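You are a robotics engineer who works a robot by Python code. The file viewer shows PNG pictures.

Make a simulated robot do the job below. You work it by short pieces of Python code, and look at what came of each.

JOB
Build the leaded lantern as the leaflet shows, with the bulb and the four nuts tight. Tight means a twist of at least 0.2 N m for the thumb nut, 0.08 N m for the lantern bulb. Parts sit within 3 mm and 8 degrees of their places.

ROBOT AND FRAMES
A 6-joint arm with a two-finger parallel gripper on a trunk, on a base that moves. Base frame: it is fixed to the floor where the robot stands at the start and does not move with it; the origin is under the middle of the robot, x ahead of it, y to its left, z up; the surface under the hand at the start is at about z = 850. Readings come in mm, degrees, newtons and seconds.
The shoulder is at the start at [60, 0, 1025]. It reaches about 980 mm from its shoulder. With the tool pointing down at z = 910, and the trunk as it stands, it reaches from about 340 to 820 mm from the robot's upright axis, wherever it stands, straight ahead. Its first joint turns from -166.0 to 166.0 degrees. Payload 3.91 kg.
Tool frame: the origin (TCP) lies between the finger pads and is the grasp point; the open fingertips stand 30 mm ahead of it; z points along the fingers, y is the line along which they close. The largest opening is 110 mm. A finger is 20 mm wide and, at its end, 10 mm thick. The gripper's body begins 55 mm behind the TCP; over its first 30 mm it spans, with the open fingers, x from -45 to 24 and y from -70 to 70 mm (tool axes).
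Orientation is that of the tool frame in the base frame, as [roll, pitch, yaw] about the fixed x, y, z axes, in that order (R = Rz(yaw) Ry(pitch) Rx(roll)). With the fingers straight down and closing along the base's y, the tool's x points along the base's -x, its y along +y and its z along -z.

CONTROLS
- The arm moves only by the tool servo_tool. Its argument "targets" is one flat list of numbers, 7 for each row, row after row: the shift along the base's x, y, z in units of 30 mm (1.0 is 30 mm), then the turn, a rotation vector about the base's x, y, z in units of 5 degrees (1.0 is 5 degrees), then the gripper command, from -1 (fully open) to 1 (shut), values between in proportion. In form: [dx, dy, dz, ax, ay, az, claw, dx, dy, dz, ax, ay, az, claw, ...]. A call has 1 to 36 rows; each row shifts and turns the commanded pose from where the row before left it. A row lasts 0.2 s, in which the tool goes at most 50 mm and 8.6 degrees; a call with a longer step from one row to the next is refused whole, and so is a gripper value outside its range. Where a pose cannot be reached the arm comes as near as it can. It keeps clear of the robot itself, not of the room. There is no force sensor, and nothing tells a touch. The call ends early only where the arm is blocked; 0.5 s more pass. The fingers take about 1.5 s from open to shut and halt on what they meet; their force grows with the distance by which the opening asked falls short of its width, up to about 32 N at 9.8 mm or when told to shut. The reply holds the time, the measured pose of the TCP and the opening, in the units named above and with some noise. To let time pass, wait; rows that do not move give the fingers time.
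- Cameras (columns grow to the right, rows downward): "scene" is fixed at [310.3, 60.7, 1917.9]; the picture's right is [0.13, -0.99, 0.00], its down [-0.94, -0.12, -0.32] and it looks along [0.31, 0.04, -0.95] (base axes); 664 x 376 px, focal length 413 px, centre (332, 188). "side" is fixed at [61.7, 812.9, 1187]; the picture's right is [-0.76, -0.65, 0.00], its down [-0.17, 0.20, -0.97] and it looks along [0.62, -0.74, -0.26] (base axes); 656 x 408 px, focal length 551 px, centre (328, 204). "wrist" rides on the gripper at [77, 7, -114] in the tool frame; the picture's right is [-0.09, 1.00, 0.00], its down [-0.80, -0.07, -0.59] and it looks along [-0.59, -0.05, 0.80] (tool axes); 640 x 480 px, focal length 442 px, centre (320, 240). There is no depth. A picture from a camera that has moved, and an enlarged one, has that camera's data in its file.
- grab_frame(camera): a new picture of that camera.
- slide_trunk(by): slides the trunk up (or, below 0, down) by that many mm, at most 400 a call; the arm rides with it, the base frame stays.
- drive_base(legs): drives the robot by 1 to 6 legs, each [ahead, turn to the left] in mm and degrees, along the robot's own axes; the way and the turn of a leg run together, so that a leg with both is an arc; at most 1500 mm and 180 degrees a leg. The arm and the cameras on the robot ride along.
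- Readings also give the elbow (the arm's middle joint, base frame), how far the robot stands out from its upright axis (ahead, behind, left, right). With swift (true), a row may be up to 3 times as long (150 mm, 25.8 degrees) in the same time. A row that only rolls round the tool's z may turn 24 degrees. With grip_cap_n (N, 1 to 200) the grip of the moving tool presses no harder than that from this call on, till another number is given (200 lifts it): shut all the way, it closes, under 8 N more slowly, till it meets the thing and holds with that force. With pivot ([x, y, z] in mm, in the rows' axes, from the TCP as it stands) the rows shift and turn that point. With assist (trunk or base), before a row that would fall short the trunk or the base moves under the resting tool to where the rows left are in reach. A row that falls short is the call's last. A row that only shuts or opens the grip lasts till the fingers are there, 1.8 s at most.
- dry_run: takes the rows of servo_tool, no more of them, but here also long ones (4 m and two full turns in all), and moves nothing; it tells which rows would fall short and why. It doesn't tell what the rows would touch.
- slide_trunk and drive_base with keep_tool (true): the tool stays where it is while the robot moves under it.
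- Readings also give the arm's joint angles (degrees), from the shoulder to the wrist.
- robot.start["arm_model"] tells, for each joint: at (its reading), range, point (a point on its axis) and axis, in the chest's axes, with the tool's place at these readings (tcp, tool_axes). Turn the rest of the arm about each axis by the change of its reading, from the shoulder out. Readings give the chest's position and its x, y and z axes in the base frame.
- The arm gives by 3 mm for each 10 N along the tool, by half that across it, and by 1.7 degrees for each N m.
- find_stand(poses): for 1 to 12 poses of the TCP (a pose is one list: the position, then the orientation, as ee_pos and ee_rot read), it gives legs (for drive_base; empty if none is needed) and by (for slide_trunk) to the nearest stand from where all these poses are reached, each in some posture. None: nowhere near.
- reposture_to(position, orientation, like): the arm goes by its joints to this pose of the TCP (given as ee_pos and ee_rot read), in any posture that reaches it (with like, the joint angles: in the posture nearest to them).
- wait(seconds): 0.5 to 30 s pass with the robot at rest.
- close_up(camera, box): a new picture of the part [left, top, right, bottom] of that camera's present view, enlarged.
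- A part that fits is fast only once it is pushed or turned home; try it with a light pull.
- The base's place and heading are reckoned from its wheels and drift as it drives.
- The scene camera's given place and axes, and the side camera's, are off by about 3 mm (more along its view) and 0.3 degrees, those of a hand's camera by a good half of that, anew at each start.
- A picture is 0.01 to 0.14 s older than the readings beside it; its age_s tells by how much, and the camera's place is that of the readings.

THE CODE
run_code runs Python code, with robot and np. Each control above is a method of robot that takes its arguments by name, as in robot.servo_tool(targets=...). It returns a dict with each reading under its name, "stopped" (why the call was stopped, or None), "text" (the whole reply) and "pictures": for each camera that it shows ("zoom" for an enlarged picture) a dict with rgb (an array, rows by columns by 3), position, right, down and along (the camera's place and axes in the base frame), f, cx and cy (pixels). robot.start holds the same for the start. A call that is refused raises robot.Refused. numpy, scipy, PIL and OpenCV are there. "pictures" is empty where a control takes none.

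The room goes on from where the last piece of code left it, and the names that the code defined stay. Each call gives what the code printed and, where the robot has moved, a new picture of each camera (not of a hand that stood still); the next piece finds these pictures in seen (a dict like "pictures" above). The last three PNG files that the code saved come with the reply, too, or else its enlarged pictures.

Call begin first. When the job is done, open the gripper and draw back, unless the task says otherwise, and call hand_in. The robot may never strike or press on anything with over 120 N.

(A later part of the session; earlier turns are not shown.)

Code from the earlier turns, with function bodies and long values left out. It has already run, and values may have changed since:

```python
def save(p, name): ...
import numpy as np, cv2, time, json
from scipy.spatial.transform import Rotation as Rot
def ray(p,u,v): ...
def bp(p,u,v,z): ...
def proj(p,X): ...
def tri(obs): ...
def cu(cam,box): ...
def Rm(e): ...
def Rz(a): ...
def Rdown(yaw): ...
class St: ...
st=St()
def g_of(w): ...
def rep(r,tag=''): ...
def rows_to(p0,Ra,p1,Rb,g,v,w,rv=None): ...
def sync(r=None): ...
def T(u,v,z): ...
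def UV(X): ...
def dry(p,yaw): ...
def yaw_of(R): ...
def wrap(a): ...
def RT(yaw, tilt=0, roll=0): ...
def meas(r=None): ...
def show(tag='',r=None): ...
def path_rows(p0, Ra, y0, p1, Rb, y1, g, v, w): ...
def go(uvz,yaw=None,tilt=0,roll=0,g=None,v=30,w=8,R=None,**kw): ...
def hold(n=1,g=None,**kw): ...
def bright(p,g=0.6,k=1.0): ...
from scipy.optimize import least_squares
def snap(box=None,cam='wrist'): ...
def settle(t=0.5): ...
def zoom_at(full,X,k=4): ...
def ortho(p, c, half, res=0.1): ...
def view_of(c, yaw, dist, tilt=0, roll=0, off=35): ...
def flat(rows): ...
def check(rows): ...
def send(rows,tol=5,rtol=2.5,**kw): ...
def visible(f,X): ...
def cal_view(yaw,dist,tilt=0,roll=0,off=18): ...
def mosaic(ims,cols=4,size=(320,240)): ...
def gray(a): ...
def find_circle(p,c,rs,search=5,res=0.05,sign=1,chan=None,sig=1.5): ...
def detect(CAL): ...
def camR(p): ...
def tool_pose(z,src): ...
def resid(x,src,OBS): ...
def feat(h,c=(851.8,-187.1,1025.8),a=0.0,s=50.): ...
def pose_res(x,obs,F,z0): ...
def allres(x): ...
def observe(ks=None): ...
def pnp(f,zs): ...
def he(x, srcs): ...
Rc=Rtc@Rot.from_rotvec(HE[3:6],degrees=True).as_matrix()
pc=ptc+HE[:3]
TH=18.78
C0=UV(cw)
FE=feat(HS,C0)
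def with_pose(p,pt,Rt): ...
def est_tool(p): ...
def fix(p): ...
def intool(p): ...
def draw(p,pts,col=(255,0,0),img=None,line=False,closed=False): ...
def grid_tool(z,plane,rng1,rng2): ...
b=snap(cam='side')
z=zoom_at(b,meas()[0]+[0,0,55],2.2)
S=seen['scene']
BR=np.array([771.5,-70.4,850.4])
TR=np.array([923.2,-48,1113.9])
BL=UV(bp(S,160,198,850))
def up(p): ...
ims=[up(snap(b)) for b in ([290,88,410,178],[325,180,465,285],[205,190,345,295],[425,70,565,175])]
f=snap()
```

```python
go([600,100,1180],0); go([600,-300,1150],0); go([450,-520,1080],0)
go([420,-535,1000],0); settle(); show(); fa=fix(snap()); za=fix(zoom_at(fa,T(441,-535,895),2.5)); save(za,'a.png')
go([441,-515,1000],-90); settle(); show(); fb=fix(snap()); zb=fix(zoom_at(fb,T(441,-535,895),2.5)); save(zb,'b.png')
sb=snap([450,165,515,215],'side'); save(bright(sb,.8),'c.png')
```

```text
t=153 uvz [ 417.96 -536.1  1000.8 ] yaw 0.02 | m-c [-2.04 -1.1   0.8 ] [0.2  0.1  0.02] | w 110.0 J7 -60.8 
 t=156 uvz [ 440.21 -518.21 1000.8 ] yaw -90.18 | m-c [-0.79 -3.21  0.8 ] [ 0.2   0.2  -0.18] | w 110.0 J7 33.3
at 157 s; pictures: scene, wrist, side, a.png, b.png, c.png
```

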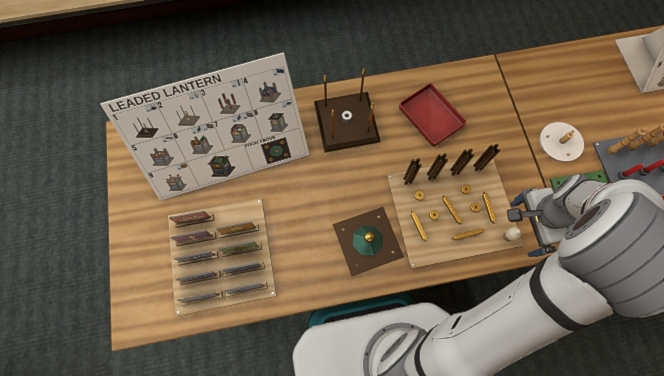

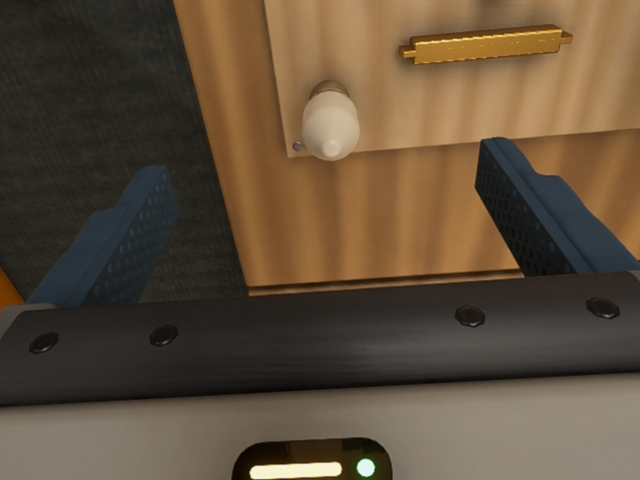

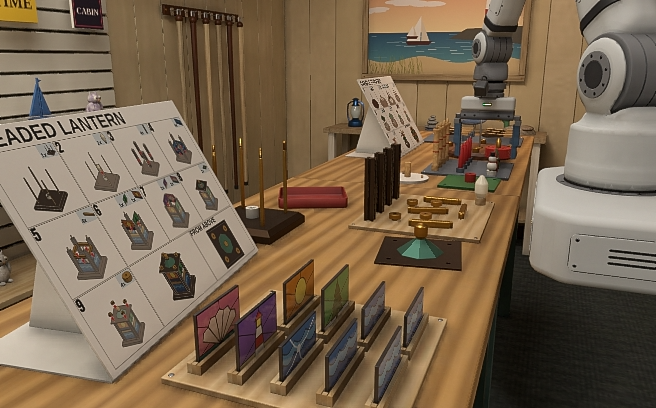

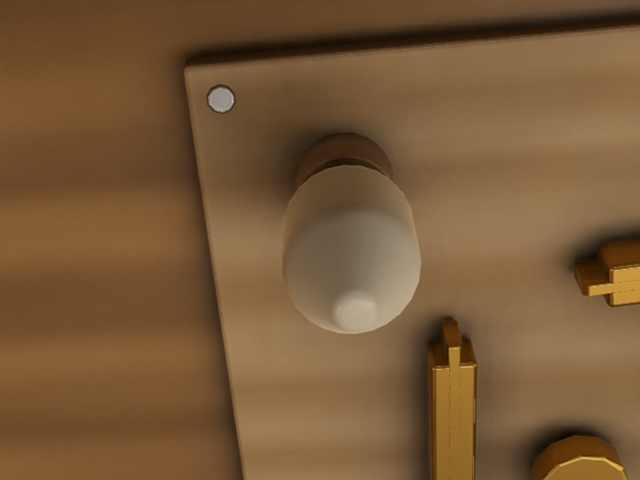

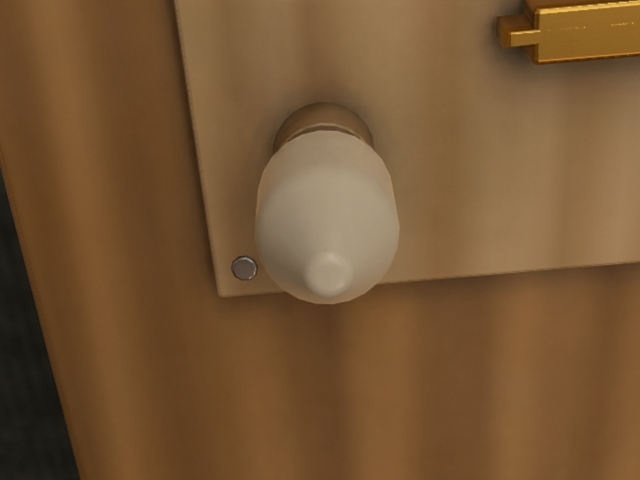

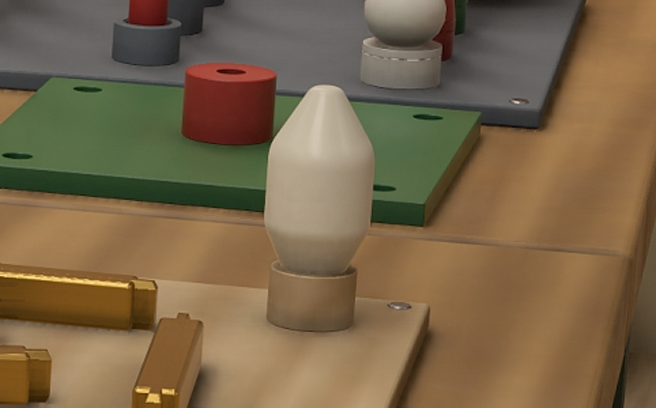

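```python
X,e=tri([(za,354,307),(zb,327,269)]); print('tip',UV(X),e); BT=UV(X)
X,e=tri([(za,221,99),(zb,244,267)]); print('screw',UV(X),e)
X,e=tri([(za,186,67),(zb,219,295)]); print('corner',UV(X),e)
def on_vplane(p,u,v,c):
    # intersect with the vertical plane through c that faces the camera
    o,d=ray(p,u,v); c=T(*c); n=c-o; n[2]=0; n/=np.linalg.norm(n); X=o+d*((c-o)@n)/(d@n); s=np.cross(n,[0,0,1]); return round(float((X-c)@s),1),round(float(X[2]),1)
for u,v in [(324,88),(270,150),(374,155),(264,222),(371,226),(280,262),(352,264),(267,315),(353,319)]: print(on_vplane(sb,u,v,BT))
for p,pts in ((za,[(283,255),(421,262),(290,200),(410,205),(297,180),(392,175)]),(zb,[(255,228),(399,228),(260,180),(392,180),(274,147),(373,147)])):
    print([on_vplane(p,u,v,BT) for u,v in pts])
```

```text
tip [ 442.67 -529.    923.24] [0.39, 0.39]
screw [ 420.67 -555.85  858.27] [0.23, 0.23]
corner [ 413.16 -563.09  857.39] [0.03, 0.03]
(-1.6, 924.7)
(-15.0, 906.1)
(13.2, 906.4)
(-15.3, 885.2)
(13.9, 886.0)
(-10.1, 873.8)
(9.5, 874.6)
(-12.6, 858.1)
(10.9, 858.6)
[(14.4, 897.0), (-14.2, 907.3), (13.0, 867.4), (-14.4, 877.8), (11.4, 855.4), (-11.7, 858.8)]
[(14.6, 901.0), (-14.5, 904.7), (14.5, 873.6), (-14.8, 877.8), (11.8, 851.8), (-11.7, 855.5)]
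at 157 s; pictures: none, as the robot has not moved
```

```python
def tool_now():
    settle(); f=snap(); p,R=est_tool(f); return UV(p),R,f
def goto(uvz,yaw=None,tol=0.5,n=2,**kw):
    # go, then correct by the mean of both readings
    uvz=np.array(uvz,float); go(uvz+st.corr,yaw,**kw)
    for i in range(n+1):
        p,R,f=tool_now(); e=uvz-p
        if np.abs(e).max()<tol or i==n: break
        st.corr=st.corr+0.8*e; go(uvz+st.corr,yaw,**kw)
    print('at',p,'err',-e,'corr',st.corr,'rot',UV(Rot.from_matrix(R@st.R.T).as_rotvec(degrees=True)))
    return f
st.corr=np.zeros(3)
def circ(c,r,n=48): 
    a=np.linspace(0,2*np.pi,n); return np.array([T(c[0]+r*np.cos(t),c[1]+r*np.sin(t),c[2]) for t in a])
BU=np.array([442.7,-529.0])
go([442,-529,1000],0,g=g_of(46)); f=goto([*BU,960],0)
f=goto([*BU,916],0,v=10)
z=fix(zoom_at(fix(f),T(*BU,900),2.5)); img=z['rgb']
for r_,zz in ((14.6,904),(14.6,884),(3,923.3)): img=draw(z,circ([*BU,zz],r_),img=img,line=True)
save(img,'a.png'); zc=z
```

```text
at [ 443.43 -529.22  959.77] err [ 0.73 -0.22 -0.23] corr [ 2.39  2.83 -0.24] rot [ 0.   -0.24 -0.2 ]
at [ 442.03 -531.24  915.93] err [-0.67 -2.24 -0.07] corr [ 1.21  2.52 -1.07] rot [ 0.02 -0.22 -0.15]
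at 166 s; pictures: scene, wrist, side, a.png
```

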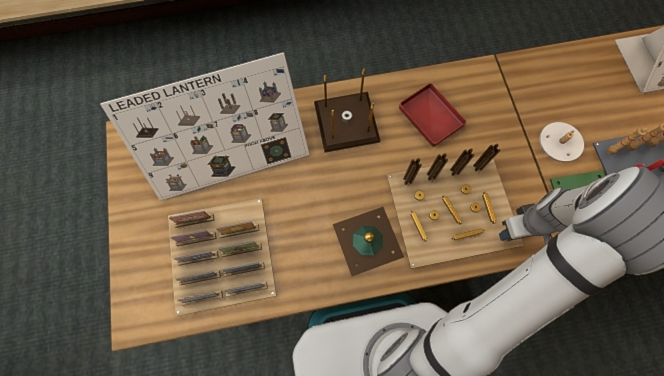

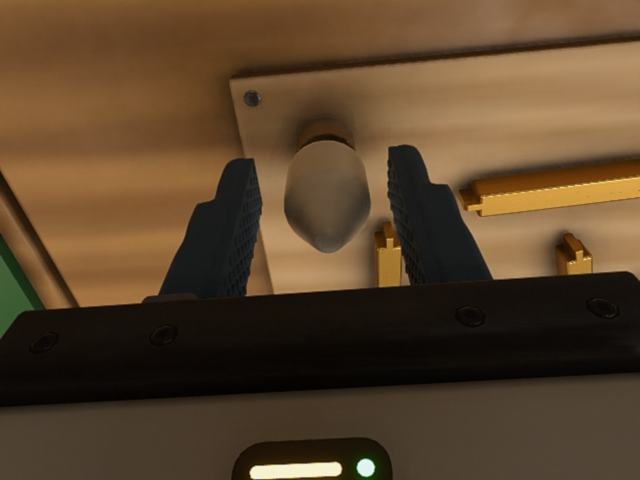

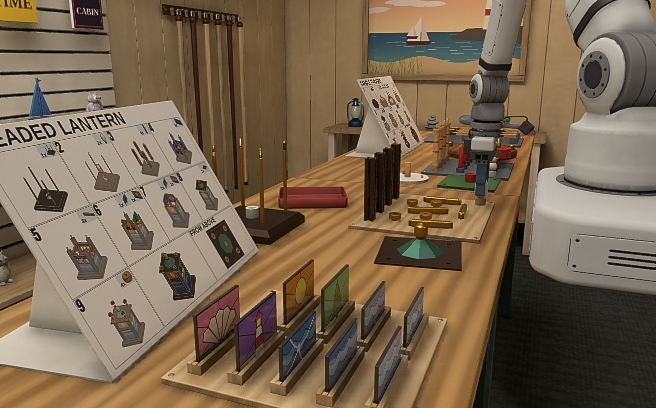

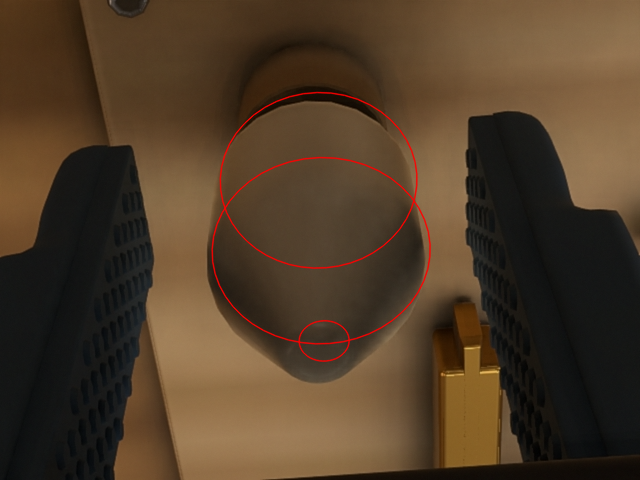

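```python
SCR=np.array([420.67,-555.85,858.27])
def ref_off(f,ref,rs,sign=-1,search=4):
    F=fix(f); z=with_pose(zoom_at(F,T(*ref),6),F['pt'],F['Rt'])
    X,r,sc,vis=find_circle(z,ref,rs,search=search,sign=sign)
    return UV(F['pt'])-(X-ref),r,sc,vis
vs=[]
for p in (za,zb):
    X,r,sc,vis=find_circle(p,SCR,np.arange(2.6,3.5,0.1),search=3,sign=-1); print(X,r,sc); vs.append(vis)
p,r,sc,vis=ref_off(f,SCR,np.arange(2.6,3.5,0.1)); print(p,r,sc); vs.append(vis)
print(UV(f['tp']),UV(tool_pose(f,'cam')[0]),UV(f['cp']))
save(mosaic(vs,3,(300,300)),'a.png')
```

```text
[ 420.94 -556.02  858.27] 3.400000000000001 0.019427244
[ 420.69 -556.08  858.27] 3.400000000000001 0.018758649
[ 442.06 -530.26  915.93] 3.400000000000001 0.0186624
[ 441.52 -530.48  915.4 ] [ 442.54 -531.99  916.47] [ 443.91 -526.48  914.93]
at 166 s; pictures: a.png
```

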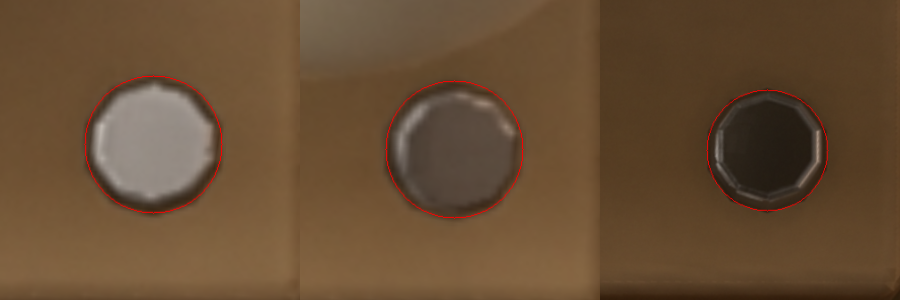

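```python
SCR=np.array([420.8,-556.05,858.27])
def step(d,**kw):
    return send([list(T(*d)/30)+[0,0,0,st.g]],**kw)
def where():
    settle(); f=snap(); p,r,sc,vis=ref_off(f,SCR,[3.4]); return p,f
for d in [(0,0,0),(0,.7,0),(0,.7,0),(0,.7,0),(0,.7,0),(0,-.7,0),(0,-.7,0),(0,-.7,0),(0,-.7,0),(.7,0,0),(.7,0,0),(.7,0,0),(-.7,0,0),(-.7,0,0),(-.7,0,0)]:
    step(d); p,f=where(); print(d,'cmd',UV(st.pos),'vis',p,'tcp',UV(f['tp']),'cam',UV(tool_pose(f,'cam')[0]),st.last['joint angles'])
```

```text
(0, 0, 0) cmd [ 443.91 -526.48  914.93] vis [ 442.2  -530.48  915.98] tcp [ 441.62 -530.52  915.5 ] cam [ 442.54 -532.    916.47] [57.9, 37.3, 0.0, 123.9, 0.5, 18.8, -58.0]
(0, 0.7, 0) cmd [ 443.91 -525.78  914.93] vis [ 443.6  -529.78  915.19] tcp [ 442.73 -529.73  915.5 ] cam [ 443.51 -530.77  914.88] [57.7, 37.3, 0.0, 123.9, 0.5, 18.7, -57.8]
(0, 0.7, 0) cmd [ 443.91 -525.08  914.93] vis [ 442.98 -528.79  915.93] tcp [ 442.48 -528.91  916.2 ] cam [ 443.33 -529.23  915.66] [57.7, 37.1, 0.0, 124.1, 0.5, 18.7, -57.8]
(0, 0.7, 0) cmd [ 443.91 -524.38  914.93] vis [ 443.48 -527.98  915.18] tcp [ 442.78 -527.42  914.9 ] cam [ 442.53 -528.29  915.45] [57.6, 37.1, 0.0, 124.2, 0.5, 18.6, -57.7]
(0, 0.7, 0) cmd [ 443.91 -523.68  914.93] vis [ 443.43 -527.97  915.17] tcp [ 442.78 -527.42  914.9 ] cam [ 442.53 -528.27  915.45] [57.7, 37.1, 0.0, 124.2, 0.5, 18.6, -57.7]
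(0, -0.7, 0) cmd [ 443.91 -524.38  914.93] vis [ 443.43 -527.98  915.18] tcp [ 442.78 -527.42  914.9 ] cam [ 442.53 -528.28  915.45] [57.7, 37.1, 0.0, 124.2, 0.5, 18.6, -57.7]
(0, -0.7, 0) cmd [ 443.91 -525.08  914.93] vis [ 443.43 -527.98  915.17] tcp [ 442.78 -527.42  914.9 ] cam [ 442.53 -528.29  915.45] [57.7, 37.1, 0.0, 124.2, 0.5, 18.6, -57.7]
(0, -0.7, 0) cmd [ 443.91 -525.78  914.93] vis [ 443.25 -529.34  916.08] tcp [ 443.74 -530.18  916.3 ] cam [ 442.92 -529.75  915.87] [57.8, 37.0, 0.0, 124.0, 0.5, 18.8, -57.8]
(0, -0.7, 0) cmd [ 443.91 -526.48  914.93] vis [ 443.1  -530.36  914.85] tcp [ 443.11 -530.18  914.5 ] cam [ 442.14 -529.9   915.19] [57.9, 37.3, 0.0, 123.9, 0.5, 18.8, -57.9]
(0.7, 0, 0) cmd [ 444.61 -526.48  914.93] vis [ 444.14 -530.61  914.64] tcp [ 443.93 -529.61  914.1 ] cam [ 443.09 -531.35  915.18] [57.8, 37.3, 0.0, 123.7, 0.5, 18.8, -57.8]
(0.7, 0, 0) cmd [ 445.31 -526.48  914.93] vis [ 444.19 -529.55  916.06] tcp [ 443.94 -528.98  915.6 ] cam [ 442.69 -530.56  916.52] [57.7, 37.2, 0.0, 123.9, 0.5, 18.8, -57.7]
(0.7, 0, 0) cmd [ 446.01 -526.48  914.93] vis [ 445.5  -529.9   915.13] tcp [ 445.39 -529.05  913.9 ] cam [ 445.07 -530.19  916.37] [57.6, 37.3, 0.0, 123.7, 0.5, 18.9, -57.6]
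(-0.7, 0, 0) cmd [ 445.31 -526.48  914.93] vis [ 445.28 -530.93  914.75] tcp [ 445.79 -530.35  914.  ] cam [ 445.42 -530.95  915.5 ] [57.7, 37.3, 0.0, 123.6, 0.5, 19.0, -57.7]
(-0.7, 0, 0) cmd [ 444.61 -526.48  914.93] vis [ 444.51 -529.66  914.9 ] tcp [ 444.94 -530.69  914.8 ] cam [ 444.33 -529.77  915.  ] [57.7, 37.3, 0.0, 123.8, 0.5, 18.8, -57.7]
(-0.7, 0, 0) cmd [ 443.91 -526.48  914.93] vis [ 443.01 -530.33  915.76] tcp [ 442.63 -530.02  915.7 ] cam [ 443.24 -529.99  915.82] [57.8, 37.3, 0.0, 123.8, 0.5, 18.8, -57.9]
at 180 s; pictures: scene, wrist, side, 523_zoom.png, 528_zoom.png, 533_zoom.png
```

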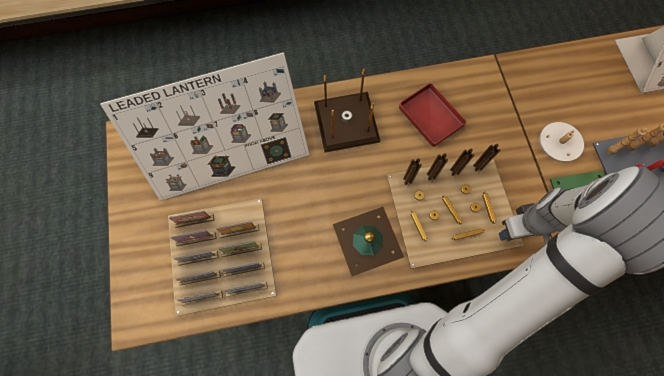

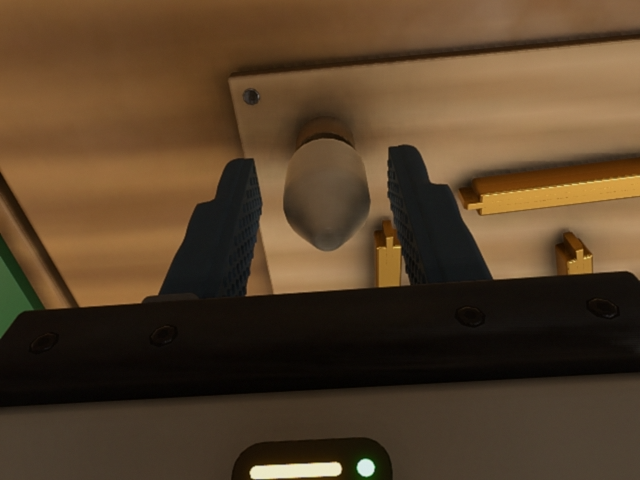

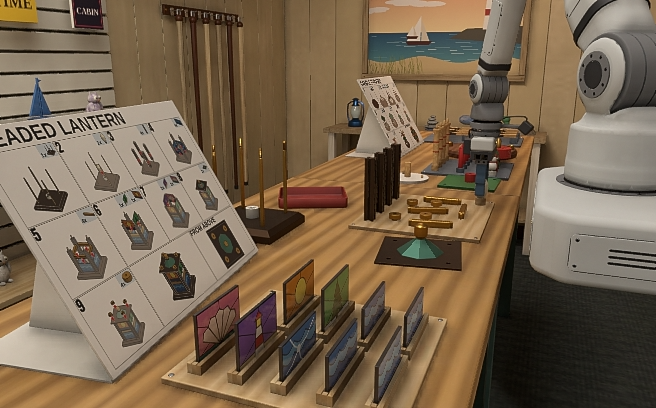

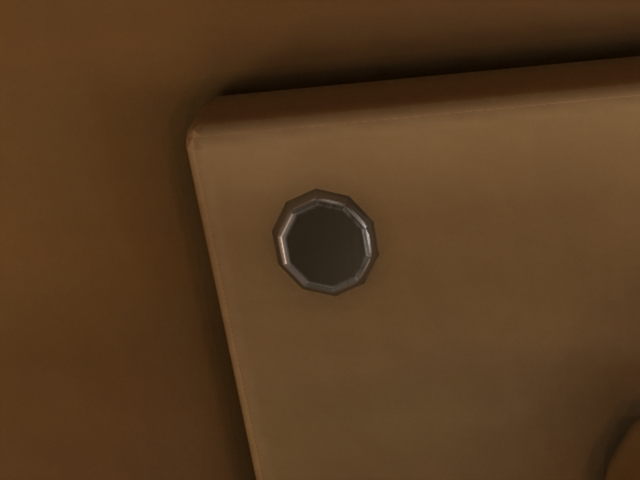

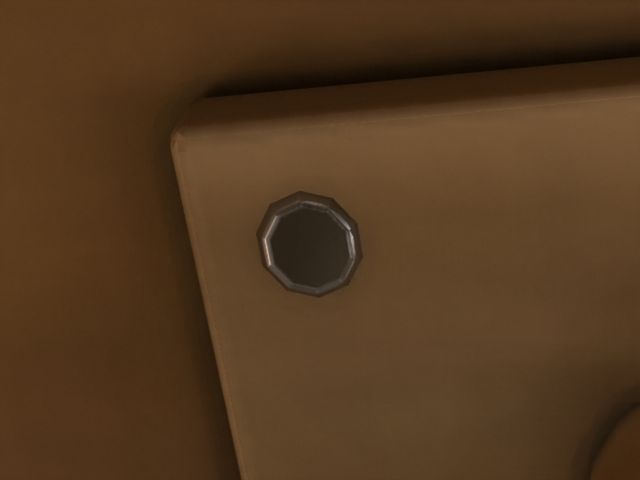

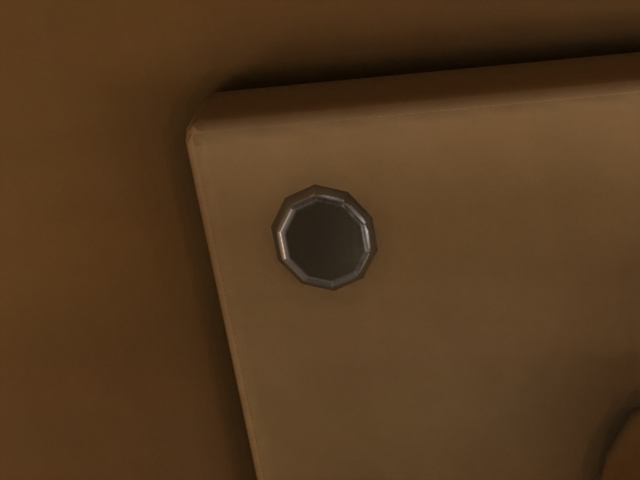

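```python
for i in range(6):
    p,f=where(); e=np.array([*BU,915.5])-p; print(p,e)
    if np.abs(e[:2]).max()<0.45: break
    step([e[0]*.9,e[1]*.9,0])
r=hold(1,g=1.0,grip_cap_n=12); hold(3); show('grip')
p,f=where(); print(p); BGZ=p[2]
z1=snap([240,110,400,230+0]); 
step([0,0,8]); step([0,0,12]); step([0,0,20]); settle(); show()
z2=snap([220,110,420,260]); save(bright(z2,.7),'a.png')
sb=snap([450,140,515,215],'side'); save(bright(sb,.8),'c.png')
```

```text
[ 443.01 -530.35  915.76] [-0.31  1.35 -0.26]
[ 442.81 -528.4   914.82] [-0.11 -0.6   0.68]
[ 442.45 -529.28  916.14] [ 0.25  0.28 -0.64]
grip t=186 uvz [ 442.08 -528.24  914.2 ] yaw -0.28 | m-c [-1.45 -2.43 -0.73] [-0.   -0.1  -0.28] | w 27.6 J7 -57.8 
[ 442.99 -529.4   915.25]
 t=190 uvz [ 442.14 -528.05  956.6 ] yaw -0.28 | m-c [-1.39 -2.24  1.67] [-0.1  -0.2  -0.28] | w 27.6 J7 -57.6
at 190 s; pictures: scene, wrist, side, a.png, c.png
```

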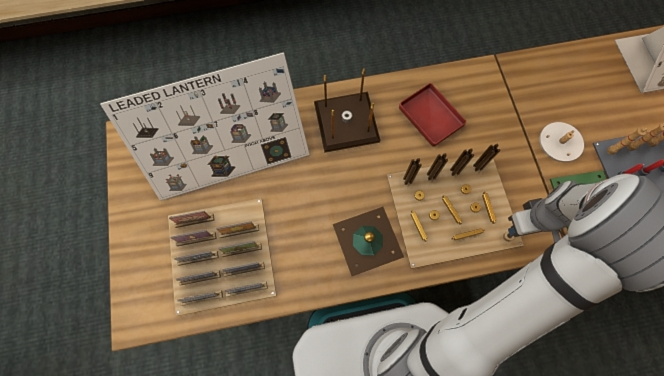

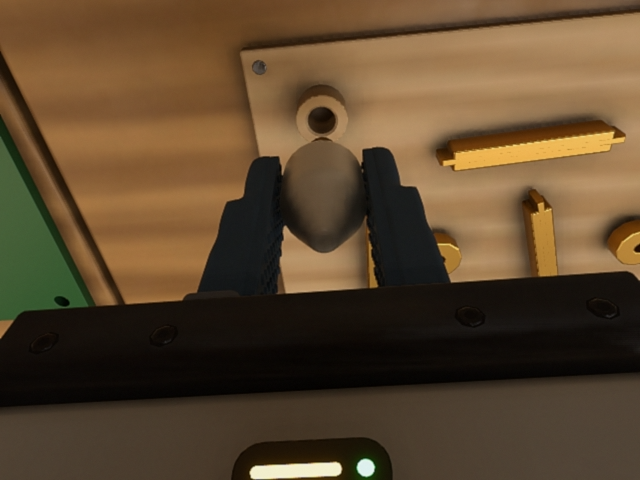

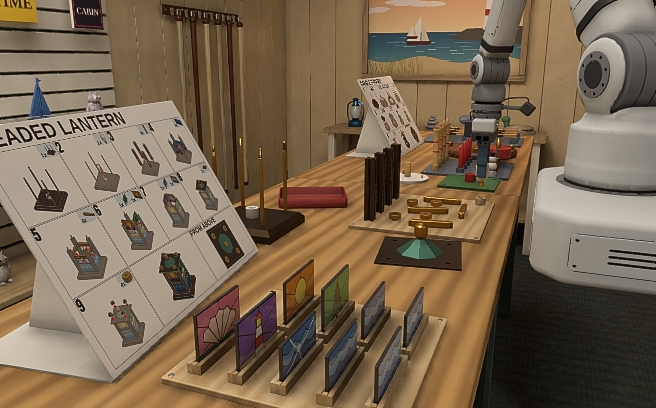

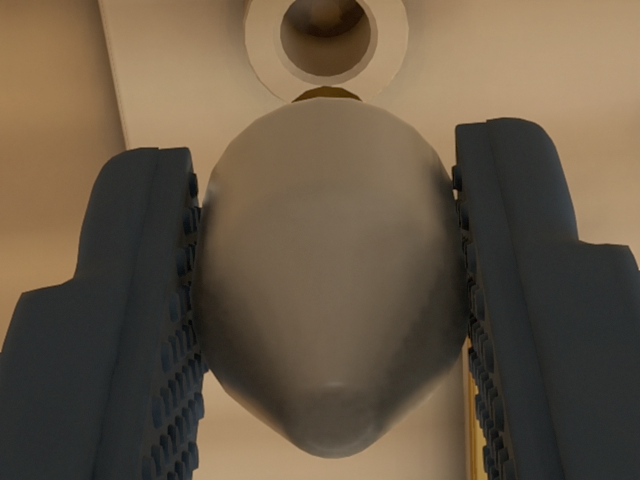

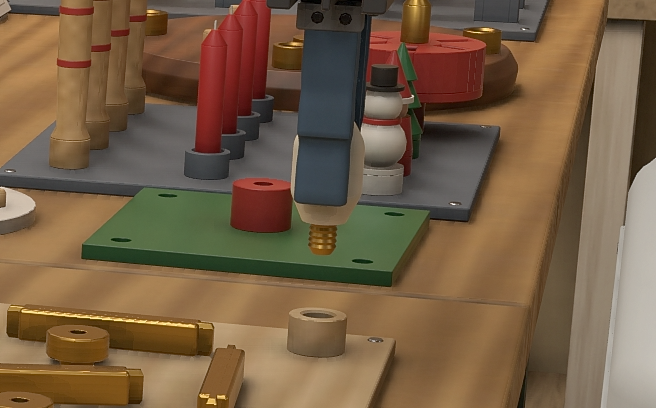

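```python
st.pos=st.pos-T(*st.corr)*0; st.corr=np.zeros(3)
go([450,-520,1130],0); go([600,-300,1150],0); go([600,100,1150],22); go([520,250,1060],22); settle(); show()
b=snap(cam='side'); z=zoom_at(b,meas()[0]+[0,0,-28],6); save(cv2.resize(bright(z,.8),None,fx=1.5,fy=1.5,interpolation=cv2.INTER_CUBIC),'a.png'); zs1=z
go([520,250,1060],112); settle(); show()
b=snap(cam='side'); z=zoom_at(b,meas()[0]+[0,0,-28],6); save(cv2.resize(bright(z,.8),None,fx=1.5,fy=1.5,interpolation=cv2.INTER_CUBIC),'b.png'); zs2=z
print(z['f']/((meas()[0]-z['position'])@z['along'])*1.5,'px/mm')
```

```text
t=200 uvz [ 519.68  248.53 1061.4 ] yaw 21.92 | m-c [-0.32 -1.47  1.4 ] [-0.02 -0.22 -0.08] | w 27.6 J7 31.9 
 t=204 uvz [ 521.41  247.41 1059.8 ] yaw 111.72 | m-c [ 1.41 -2.59 -0.2 ] [ 0.15  0.17 -0.28] | w 27.6 J7 -58.3 
8.927847583604658 px/mm
at 204 s; pictures: scene, wrist, side, a.png, b.png
```

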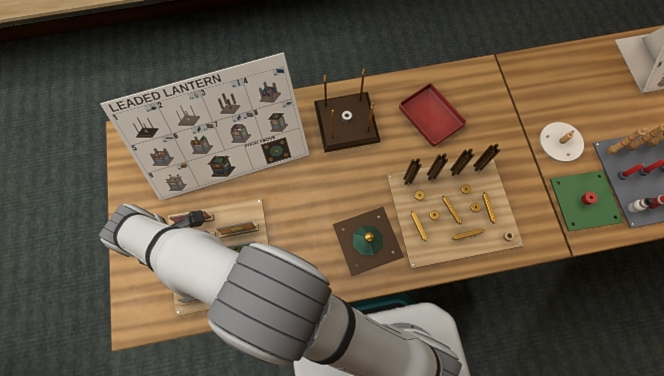

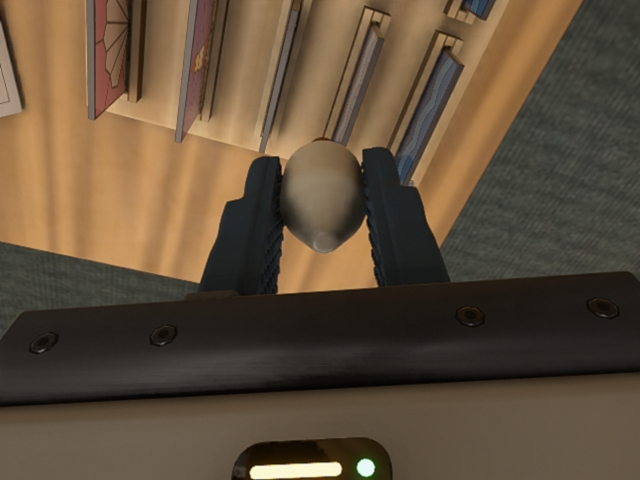

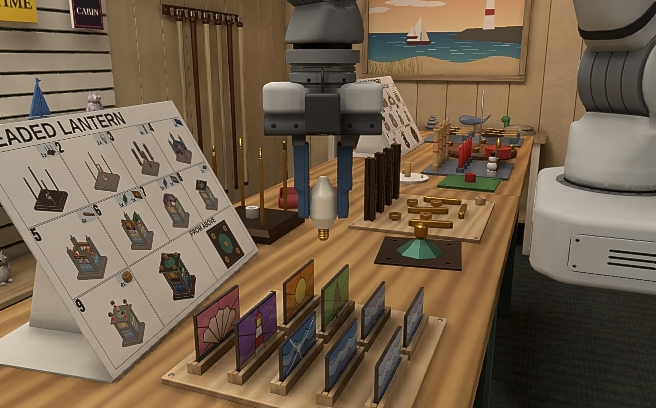

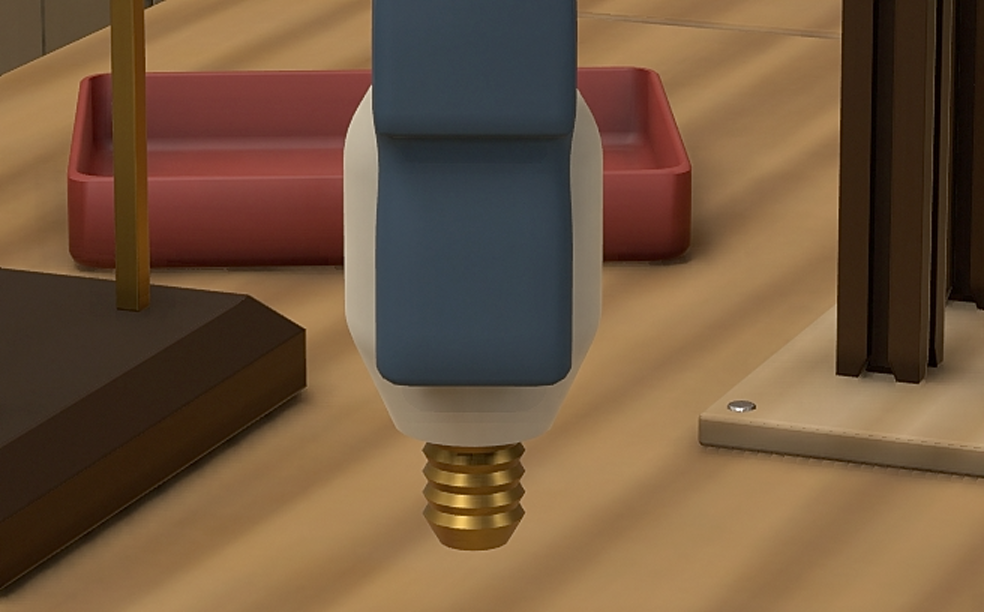

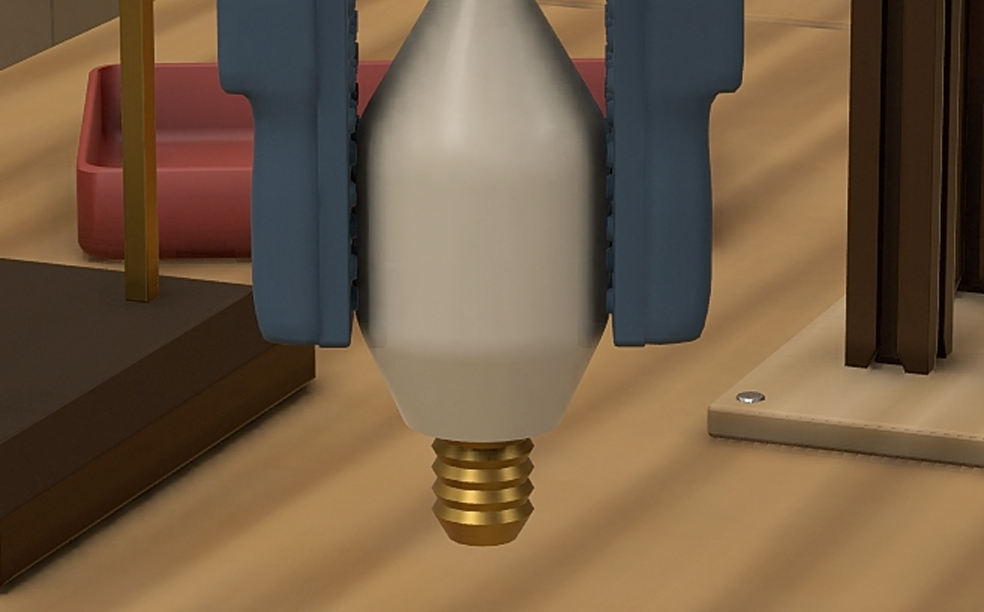

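```python
def lantern_pose(ks=None):
    settle(); f=snap(); F=fix(f)
    zs={k:with_pose(zoom_at(F,T(*X),6),F['pt'],F['Rt']) for k,X in FE.items() if (ks is None or k in ks) and 8<proj(F,T(*X))[0]<632 and 8<proj(F,T(*X))[1]<270}
    obs=detect([(F,zs)])
    def res(x): return np.r_[pose_res(x,obs,FE,F)/0.03,x[:3]/0.5,x[3:]/0.08]
    s=least_squares(res,np.zeros(6),loss='soft_l1',f_scale=2)
    R=Rot.from_rotvec(s.x[3:6],degrees=True).as_matrix()@camR(F); p=F['position']+s.x[:3]
    Rt=R@Rc.T; pt=p-Rt@pc
    print('  pnp',[o[1] for o in obs],'res %.2f'%np.abs(s.fun[:-6]*0.03).max(),'true',UV(pt),'read',UV(F['pt']),'true-cmd',UV(pt-st.pos),UV(Rot.from_matrix(Rt@st.R.T).as_rotvec(degrees=True)))
    return UV(pt),Rt,with_pose(f,pt,Rt)
go([600,100,1150],112); go([700,-189,1150],160); go([851,-189.4,1150],165); go([851,-189.4,1100],165)
p,R,F=lantern_pose()
```

```text
pnp ['S', 'FL'] res 0.00 true [ 849.65 -190.39 1099.12] read [ 849.97 -189.84 1099.18] true-cmd [-1.35 -0.99 -0.88] [-0.06  0.22 -0.28]
at 211 s; pictures: scene, wrist, side, 592_zoom.png, 593_zoom.png, 594_zoom.png
```

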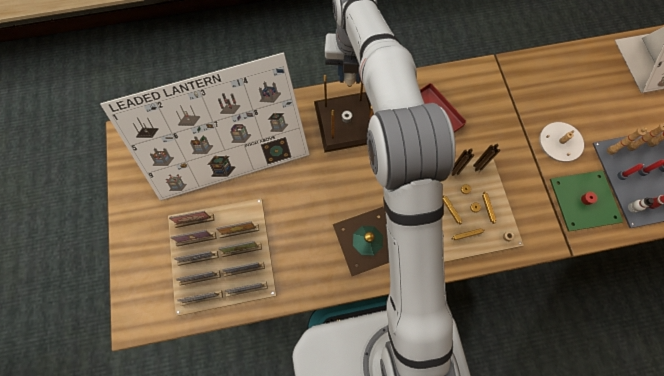

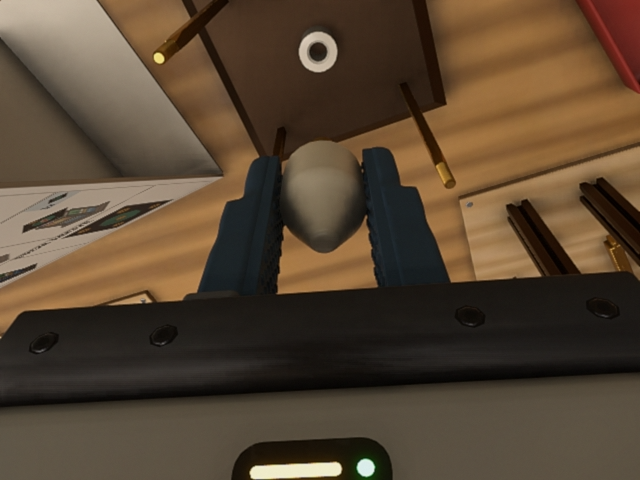

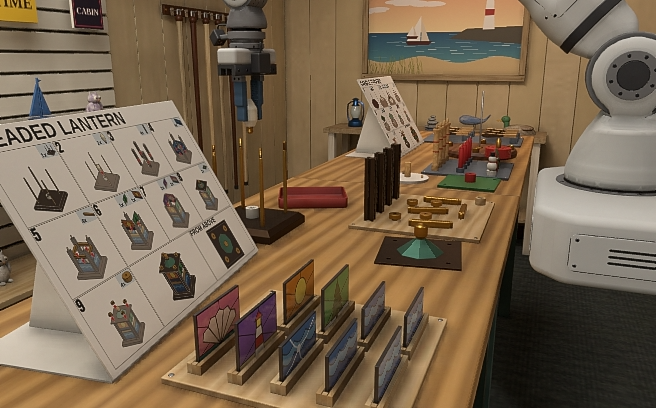

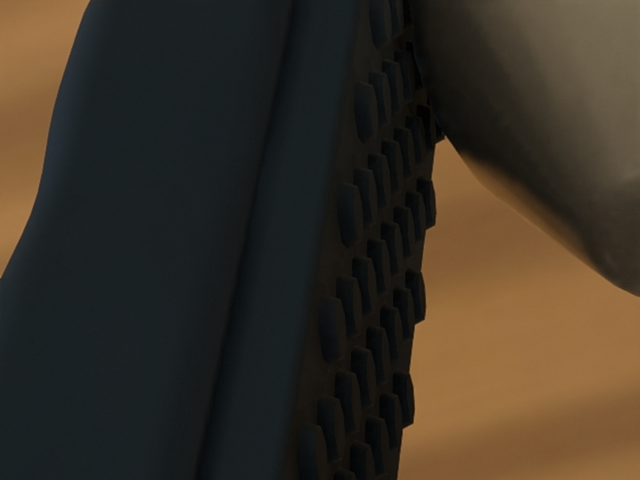

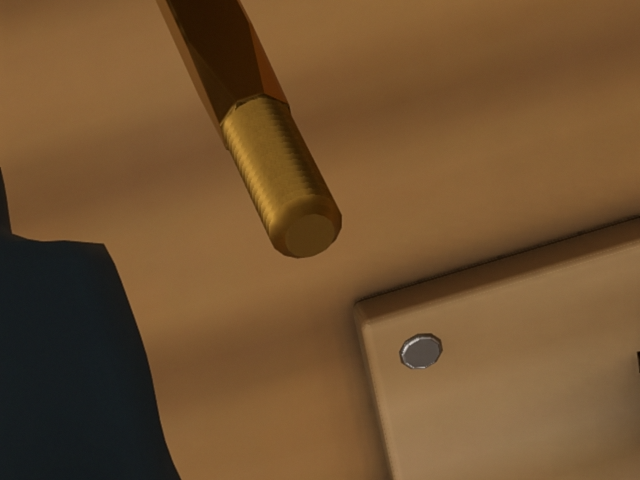

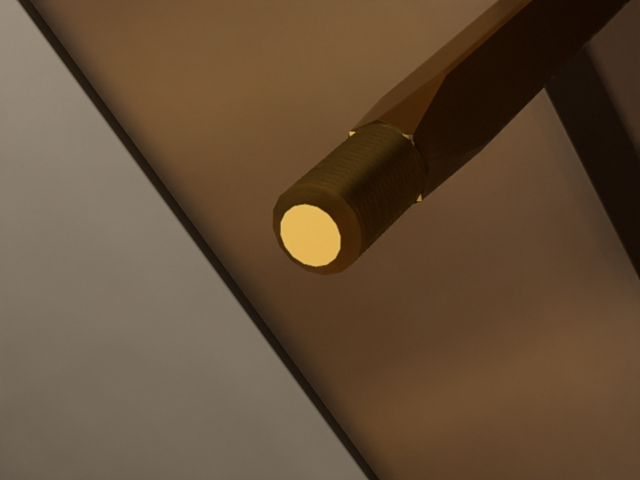

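```python
def rebase(p,R=None,k=1.0):
    st.pos=st.pos+k*(T(*p)-st.pos)
    if R is not None:
        st.R=Rot.from_rotvec(k*Rot.from_matrix(R@st.R.T).as_rotvec()).as_matrix()@st.R
        st.yaw=st.yaw+wrap(yaw_of(st.R)-TH-st.yaw)
rebase(p,R,0.8)
CU,CV=C0[:2]
go([CU,CV,1010],165,v=15); p,R,F=lantern_pose(['S']); show()
go([CU,CV,975],165,v=10); p,R,F=lantern_pose(['S']); show()
z=with_pose(zoom_at(F,T(*FE['S']),4),F['pt'],F['Rt']); save(draw(z,circ(FE['S'],13),line=True),'a.png')
sb=snap([190,90,350,250],'side'); save(cv2.resize(bright(sb,.8),None,fx=1.5,fy=1.5),'c.png')
```

```text
pnp ['S'] res 0.00 true [ 851.52 -190.75 1011.3 ] read [ 851.48 -190.28 1011.38] true-cmd [ 0.59 -1.37  1.3 ] [-0.1  -0.15  0.19]
 t=213 uvz [ 851.55 -190.06 1011.7 ] yaw 165.22 | m-c [ 0.62 -0.68  1.7 ] [-0.03 -0.1   0.22] | w 27.6 J7 -167.1 
  pnp ['S'] res 0.00 true [ 849.8  -191.27  976.12] read [ 849.88 -191.05  976.13] true-cmd [-1.13 -1.88  1.12] [-0.07 -0.19  0.25]
 t=215 uvz [ 849.58 -191.19  976.4 ] yaw 165.22 | m-c [-1.35 -1.8   1.4 ] [-0.03 -0.1   0.22] | w 27.6 J7 -167.1
at 215 s; pictures: scene, wrist, side, a.png, c.png
```

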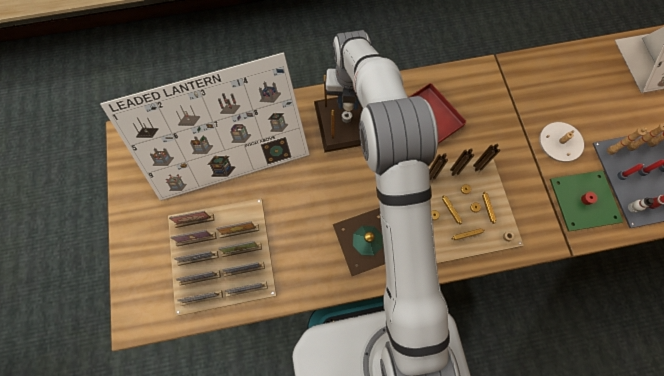

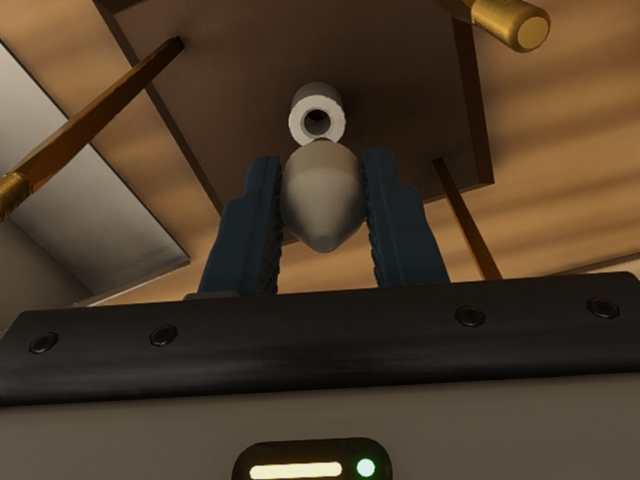

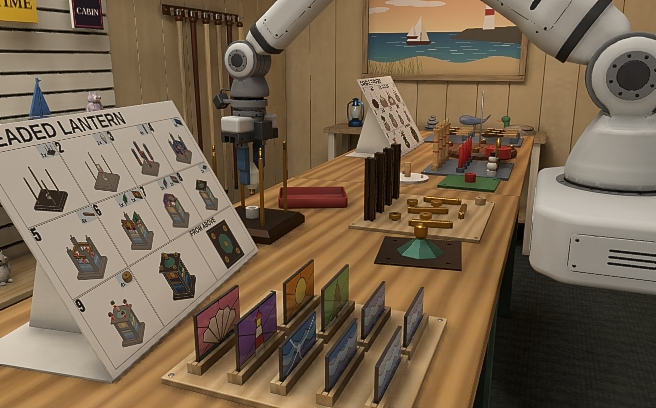

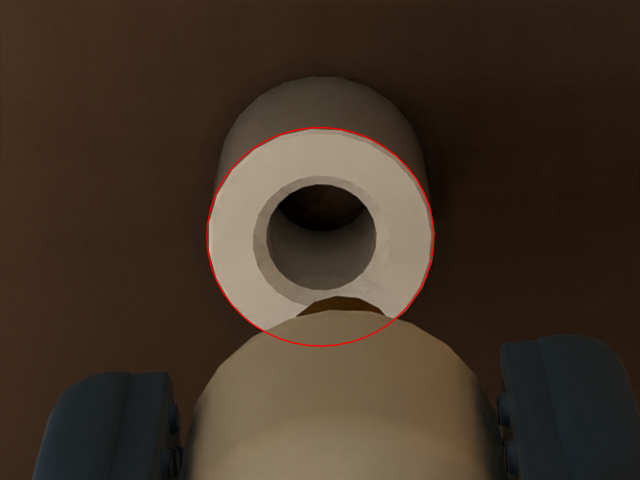

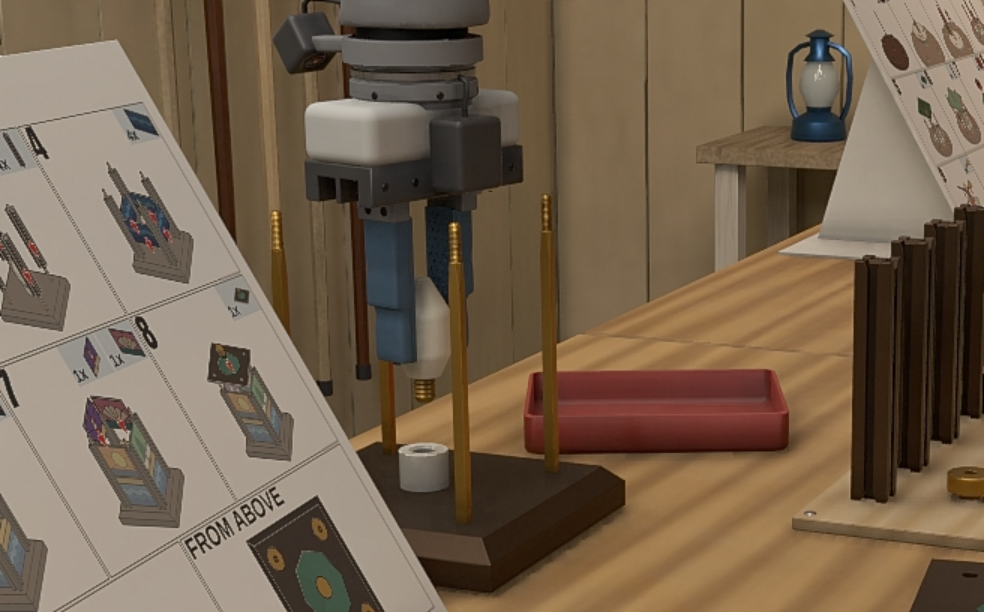

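```python
def sock_pose():
    settle(); f=snap(); F=fix(f); z=with_pose(zoom_at(F,T(*FE['S']),4),F['pt'],F['Rt'])
    X,r,sc,vis=find_circle(z,FE['S'],np.arange(12.8,13.1,0.1),res=0.08,search=4)
    return UV(F['pt'])-(X-FE['S']),sc,z
rebase(p,R,0.8)
go([CU,CV,956],165,v=8)
for i in range(5):
    p,sc,z=sock_pose(); e=np.array([CU,CV,p[2]])-p; print(p,sc,UV(st.pos))
    if np.abs(e).max()<0.5: break
    step(e*0.8)
for i in range(6):
    step([0,0,-1.5]); p,sc,z=sock_pose(); print('cmd',UV(st.pos),'vis',p,'dz %.1f'%(p[2]-st.pos[2]),sc)
    if p[2]-st.pos[2]>2.5: break
save(bright(z,.8),'a.png')
sb=snap([215,170,325,238],'side'); save(bright(sb,.8),'c.png')
```

```text
[ 852.88 -188.5   955.78] 0.011834299 [ 850.93 -189.38  956.  ]
[ 851.63 -189.17  955.98] 0.011917324 [ 849.37 -190.09  956.  ]
[ 851.   -190.07  956.25] 0.012132109 [ 848.81 -190.26  956.  ]
[ 850.19 -189.7   956.38] 0.012317159 [ 848.76 -189.72  956.  ]
[ 850.74 -188.74  956.14] 0.0122646205 [ 849.35 -189.47  956.  ]
cmd [ 849.5  -189.99  954.5 ] vis [ 850.84 -189.69  954.7 ] dz 0.2 0.012026953
cmd [ 849.5  -189.99  953.  ] vis [ 850.7  -189.67  952.78] dz -0.2 0.0119271
cmd [ 849.5  -189.99  951.5 ] vis [ 851.41 -189.81  952.77] dz 1.3 0.011677847
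cmd [ 849.5  -189.99  950.  ] vis [ 850.4  -189.43  949.99] dz -0.0 0.011730006
cmd [ 849.5  -189.99  948.5 ] vis [ 850.76 -189.46  948.47] dz -0.0 0.011649227
cmd [ 849.5  -189.99  947.  ] vis [ 850.98 -189.45  947.11] dz 0.1 0.011650037
at 227 s; pictures: scene, wrist, side, a.png, c.png
```

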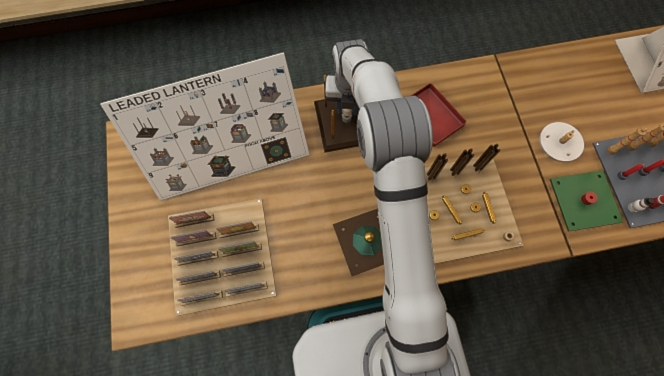

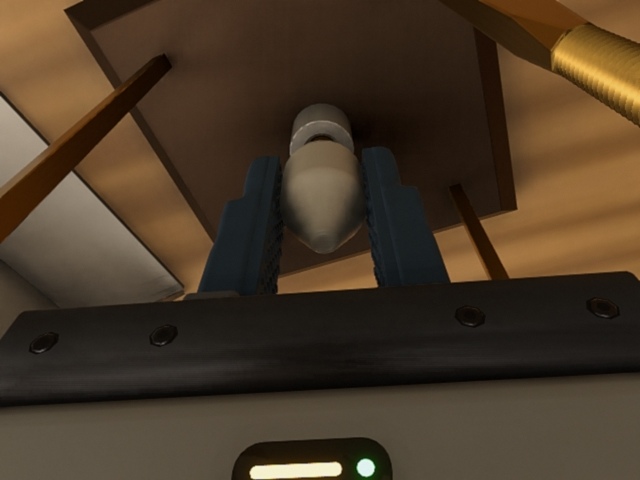

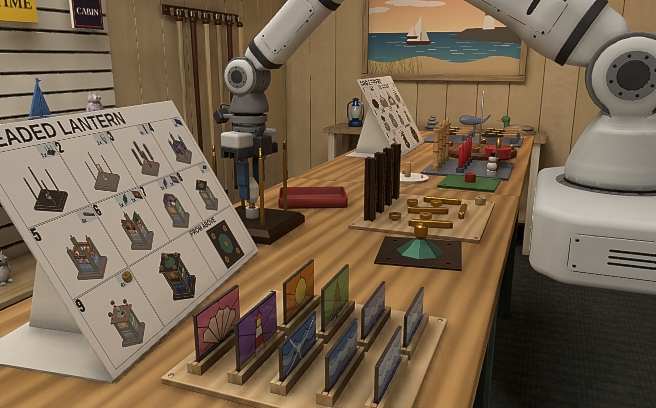

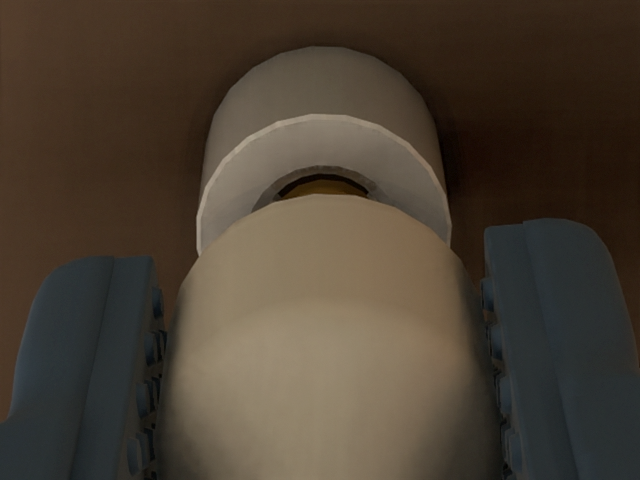

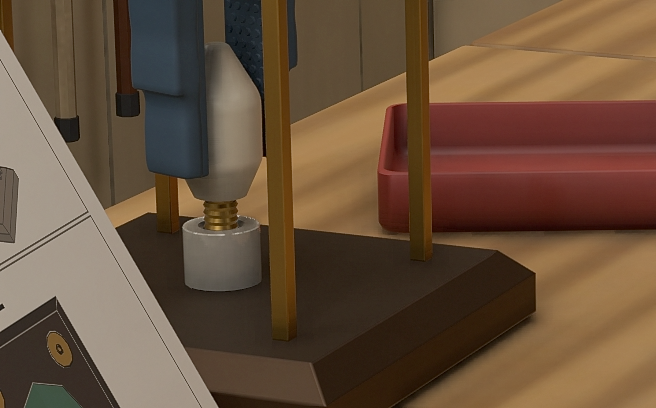

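```python
for i in range(6):
    step([0,0,-1.3]); p,sc,z=sock_pose(); print('cmd',UV(st.pos),'vis',p,'dz %.1f'%(p[2]-st.pos[2]),sc)
    if p[2]-st.pos[2]>1.8: break
save(bright(z,.8),'a.png')
sb=snap([215,170,325,238],'side'); save(bright(sb,.8),'c.png')
```

```text
cmd [ 849.5  -189.99  945.7 ] vis [ 851.35 -189.53  946.29] dz 0.6 0.011831677
cmd [ 849.5  -189.99  944.4 ] vis [ 851.3  -189.33  945.52] dz 1.1 0.011857836
cmd [ 849.5  -189.99  943.1 ] vis [ 851.23 -189.3   945.58] dz 2.5 0.011790426
at 229 s; pictures: scene, wrist, side, a.png, c.png
```

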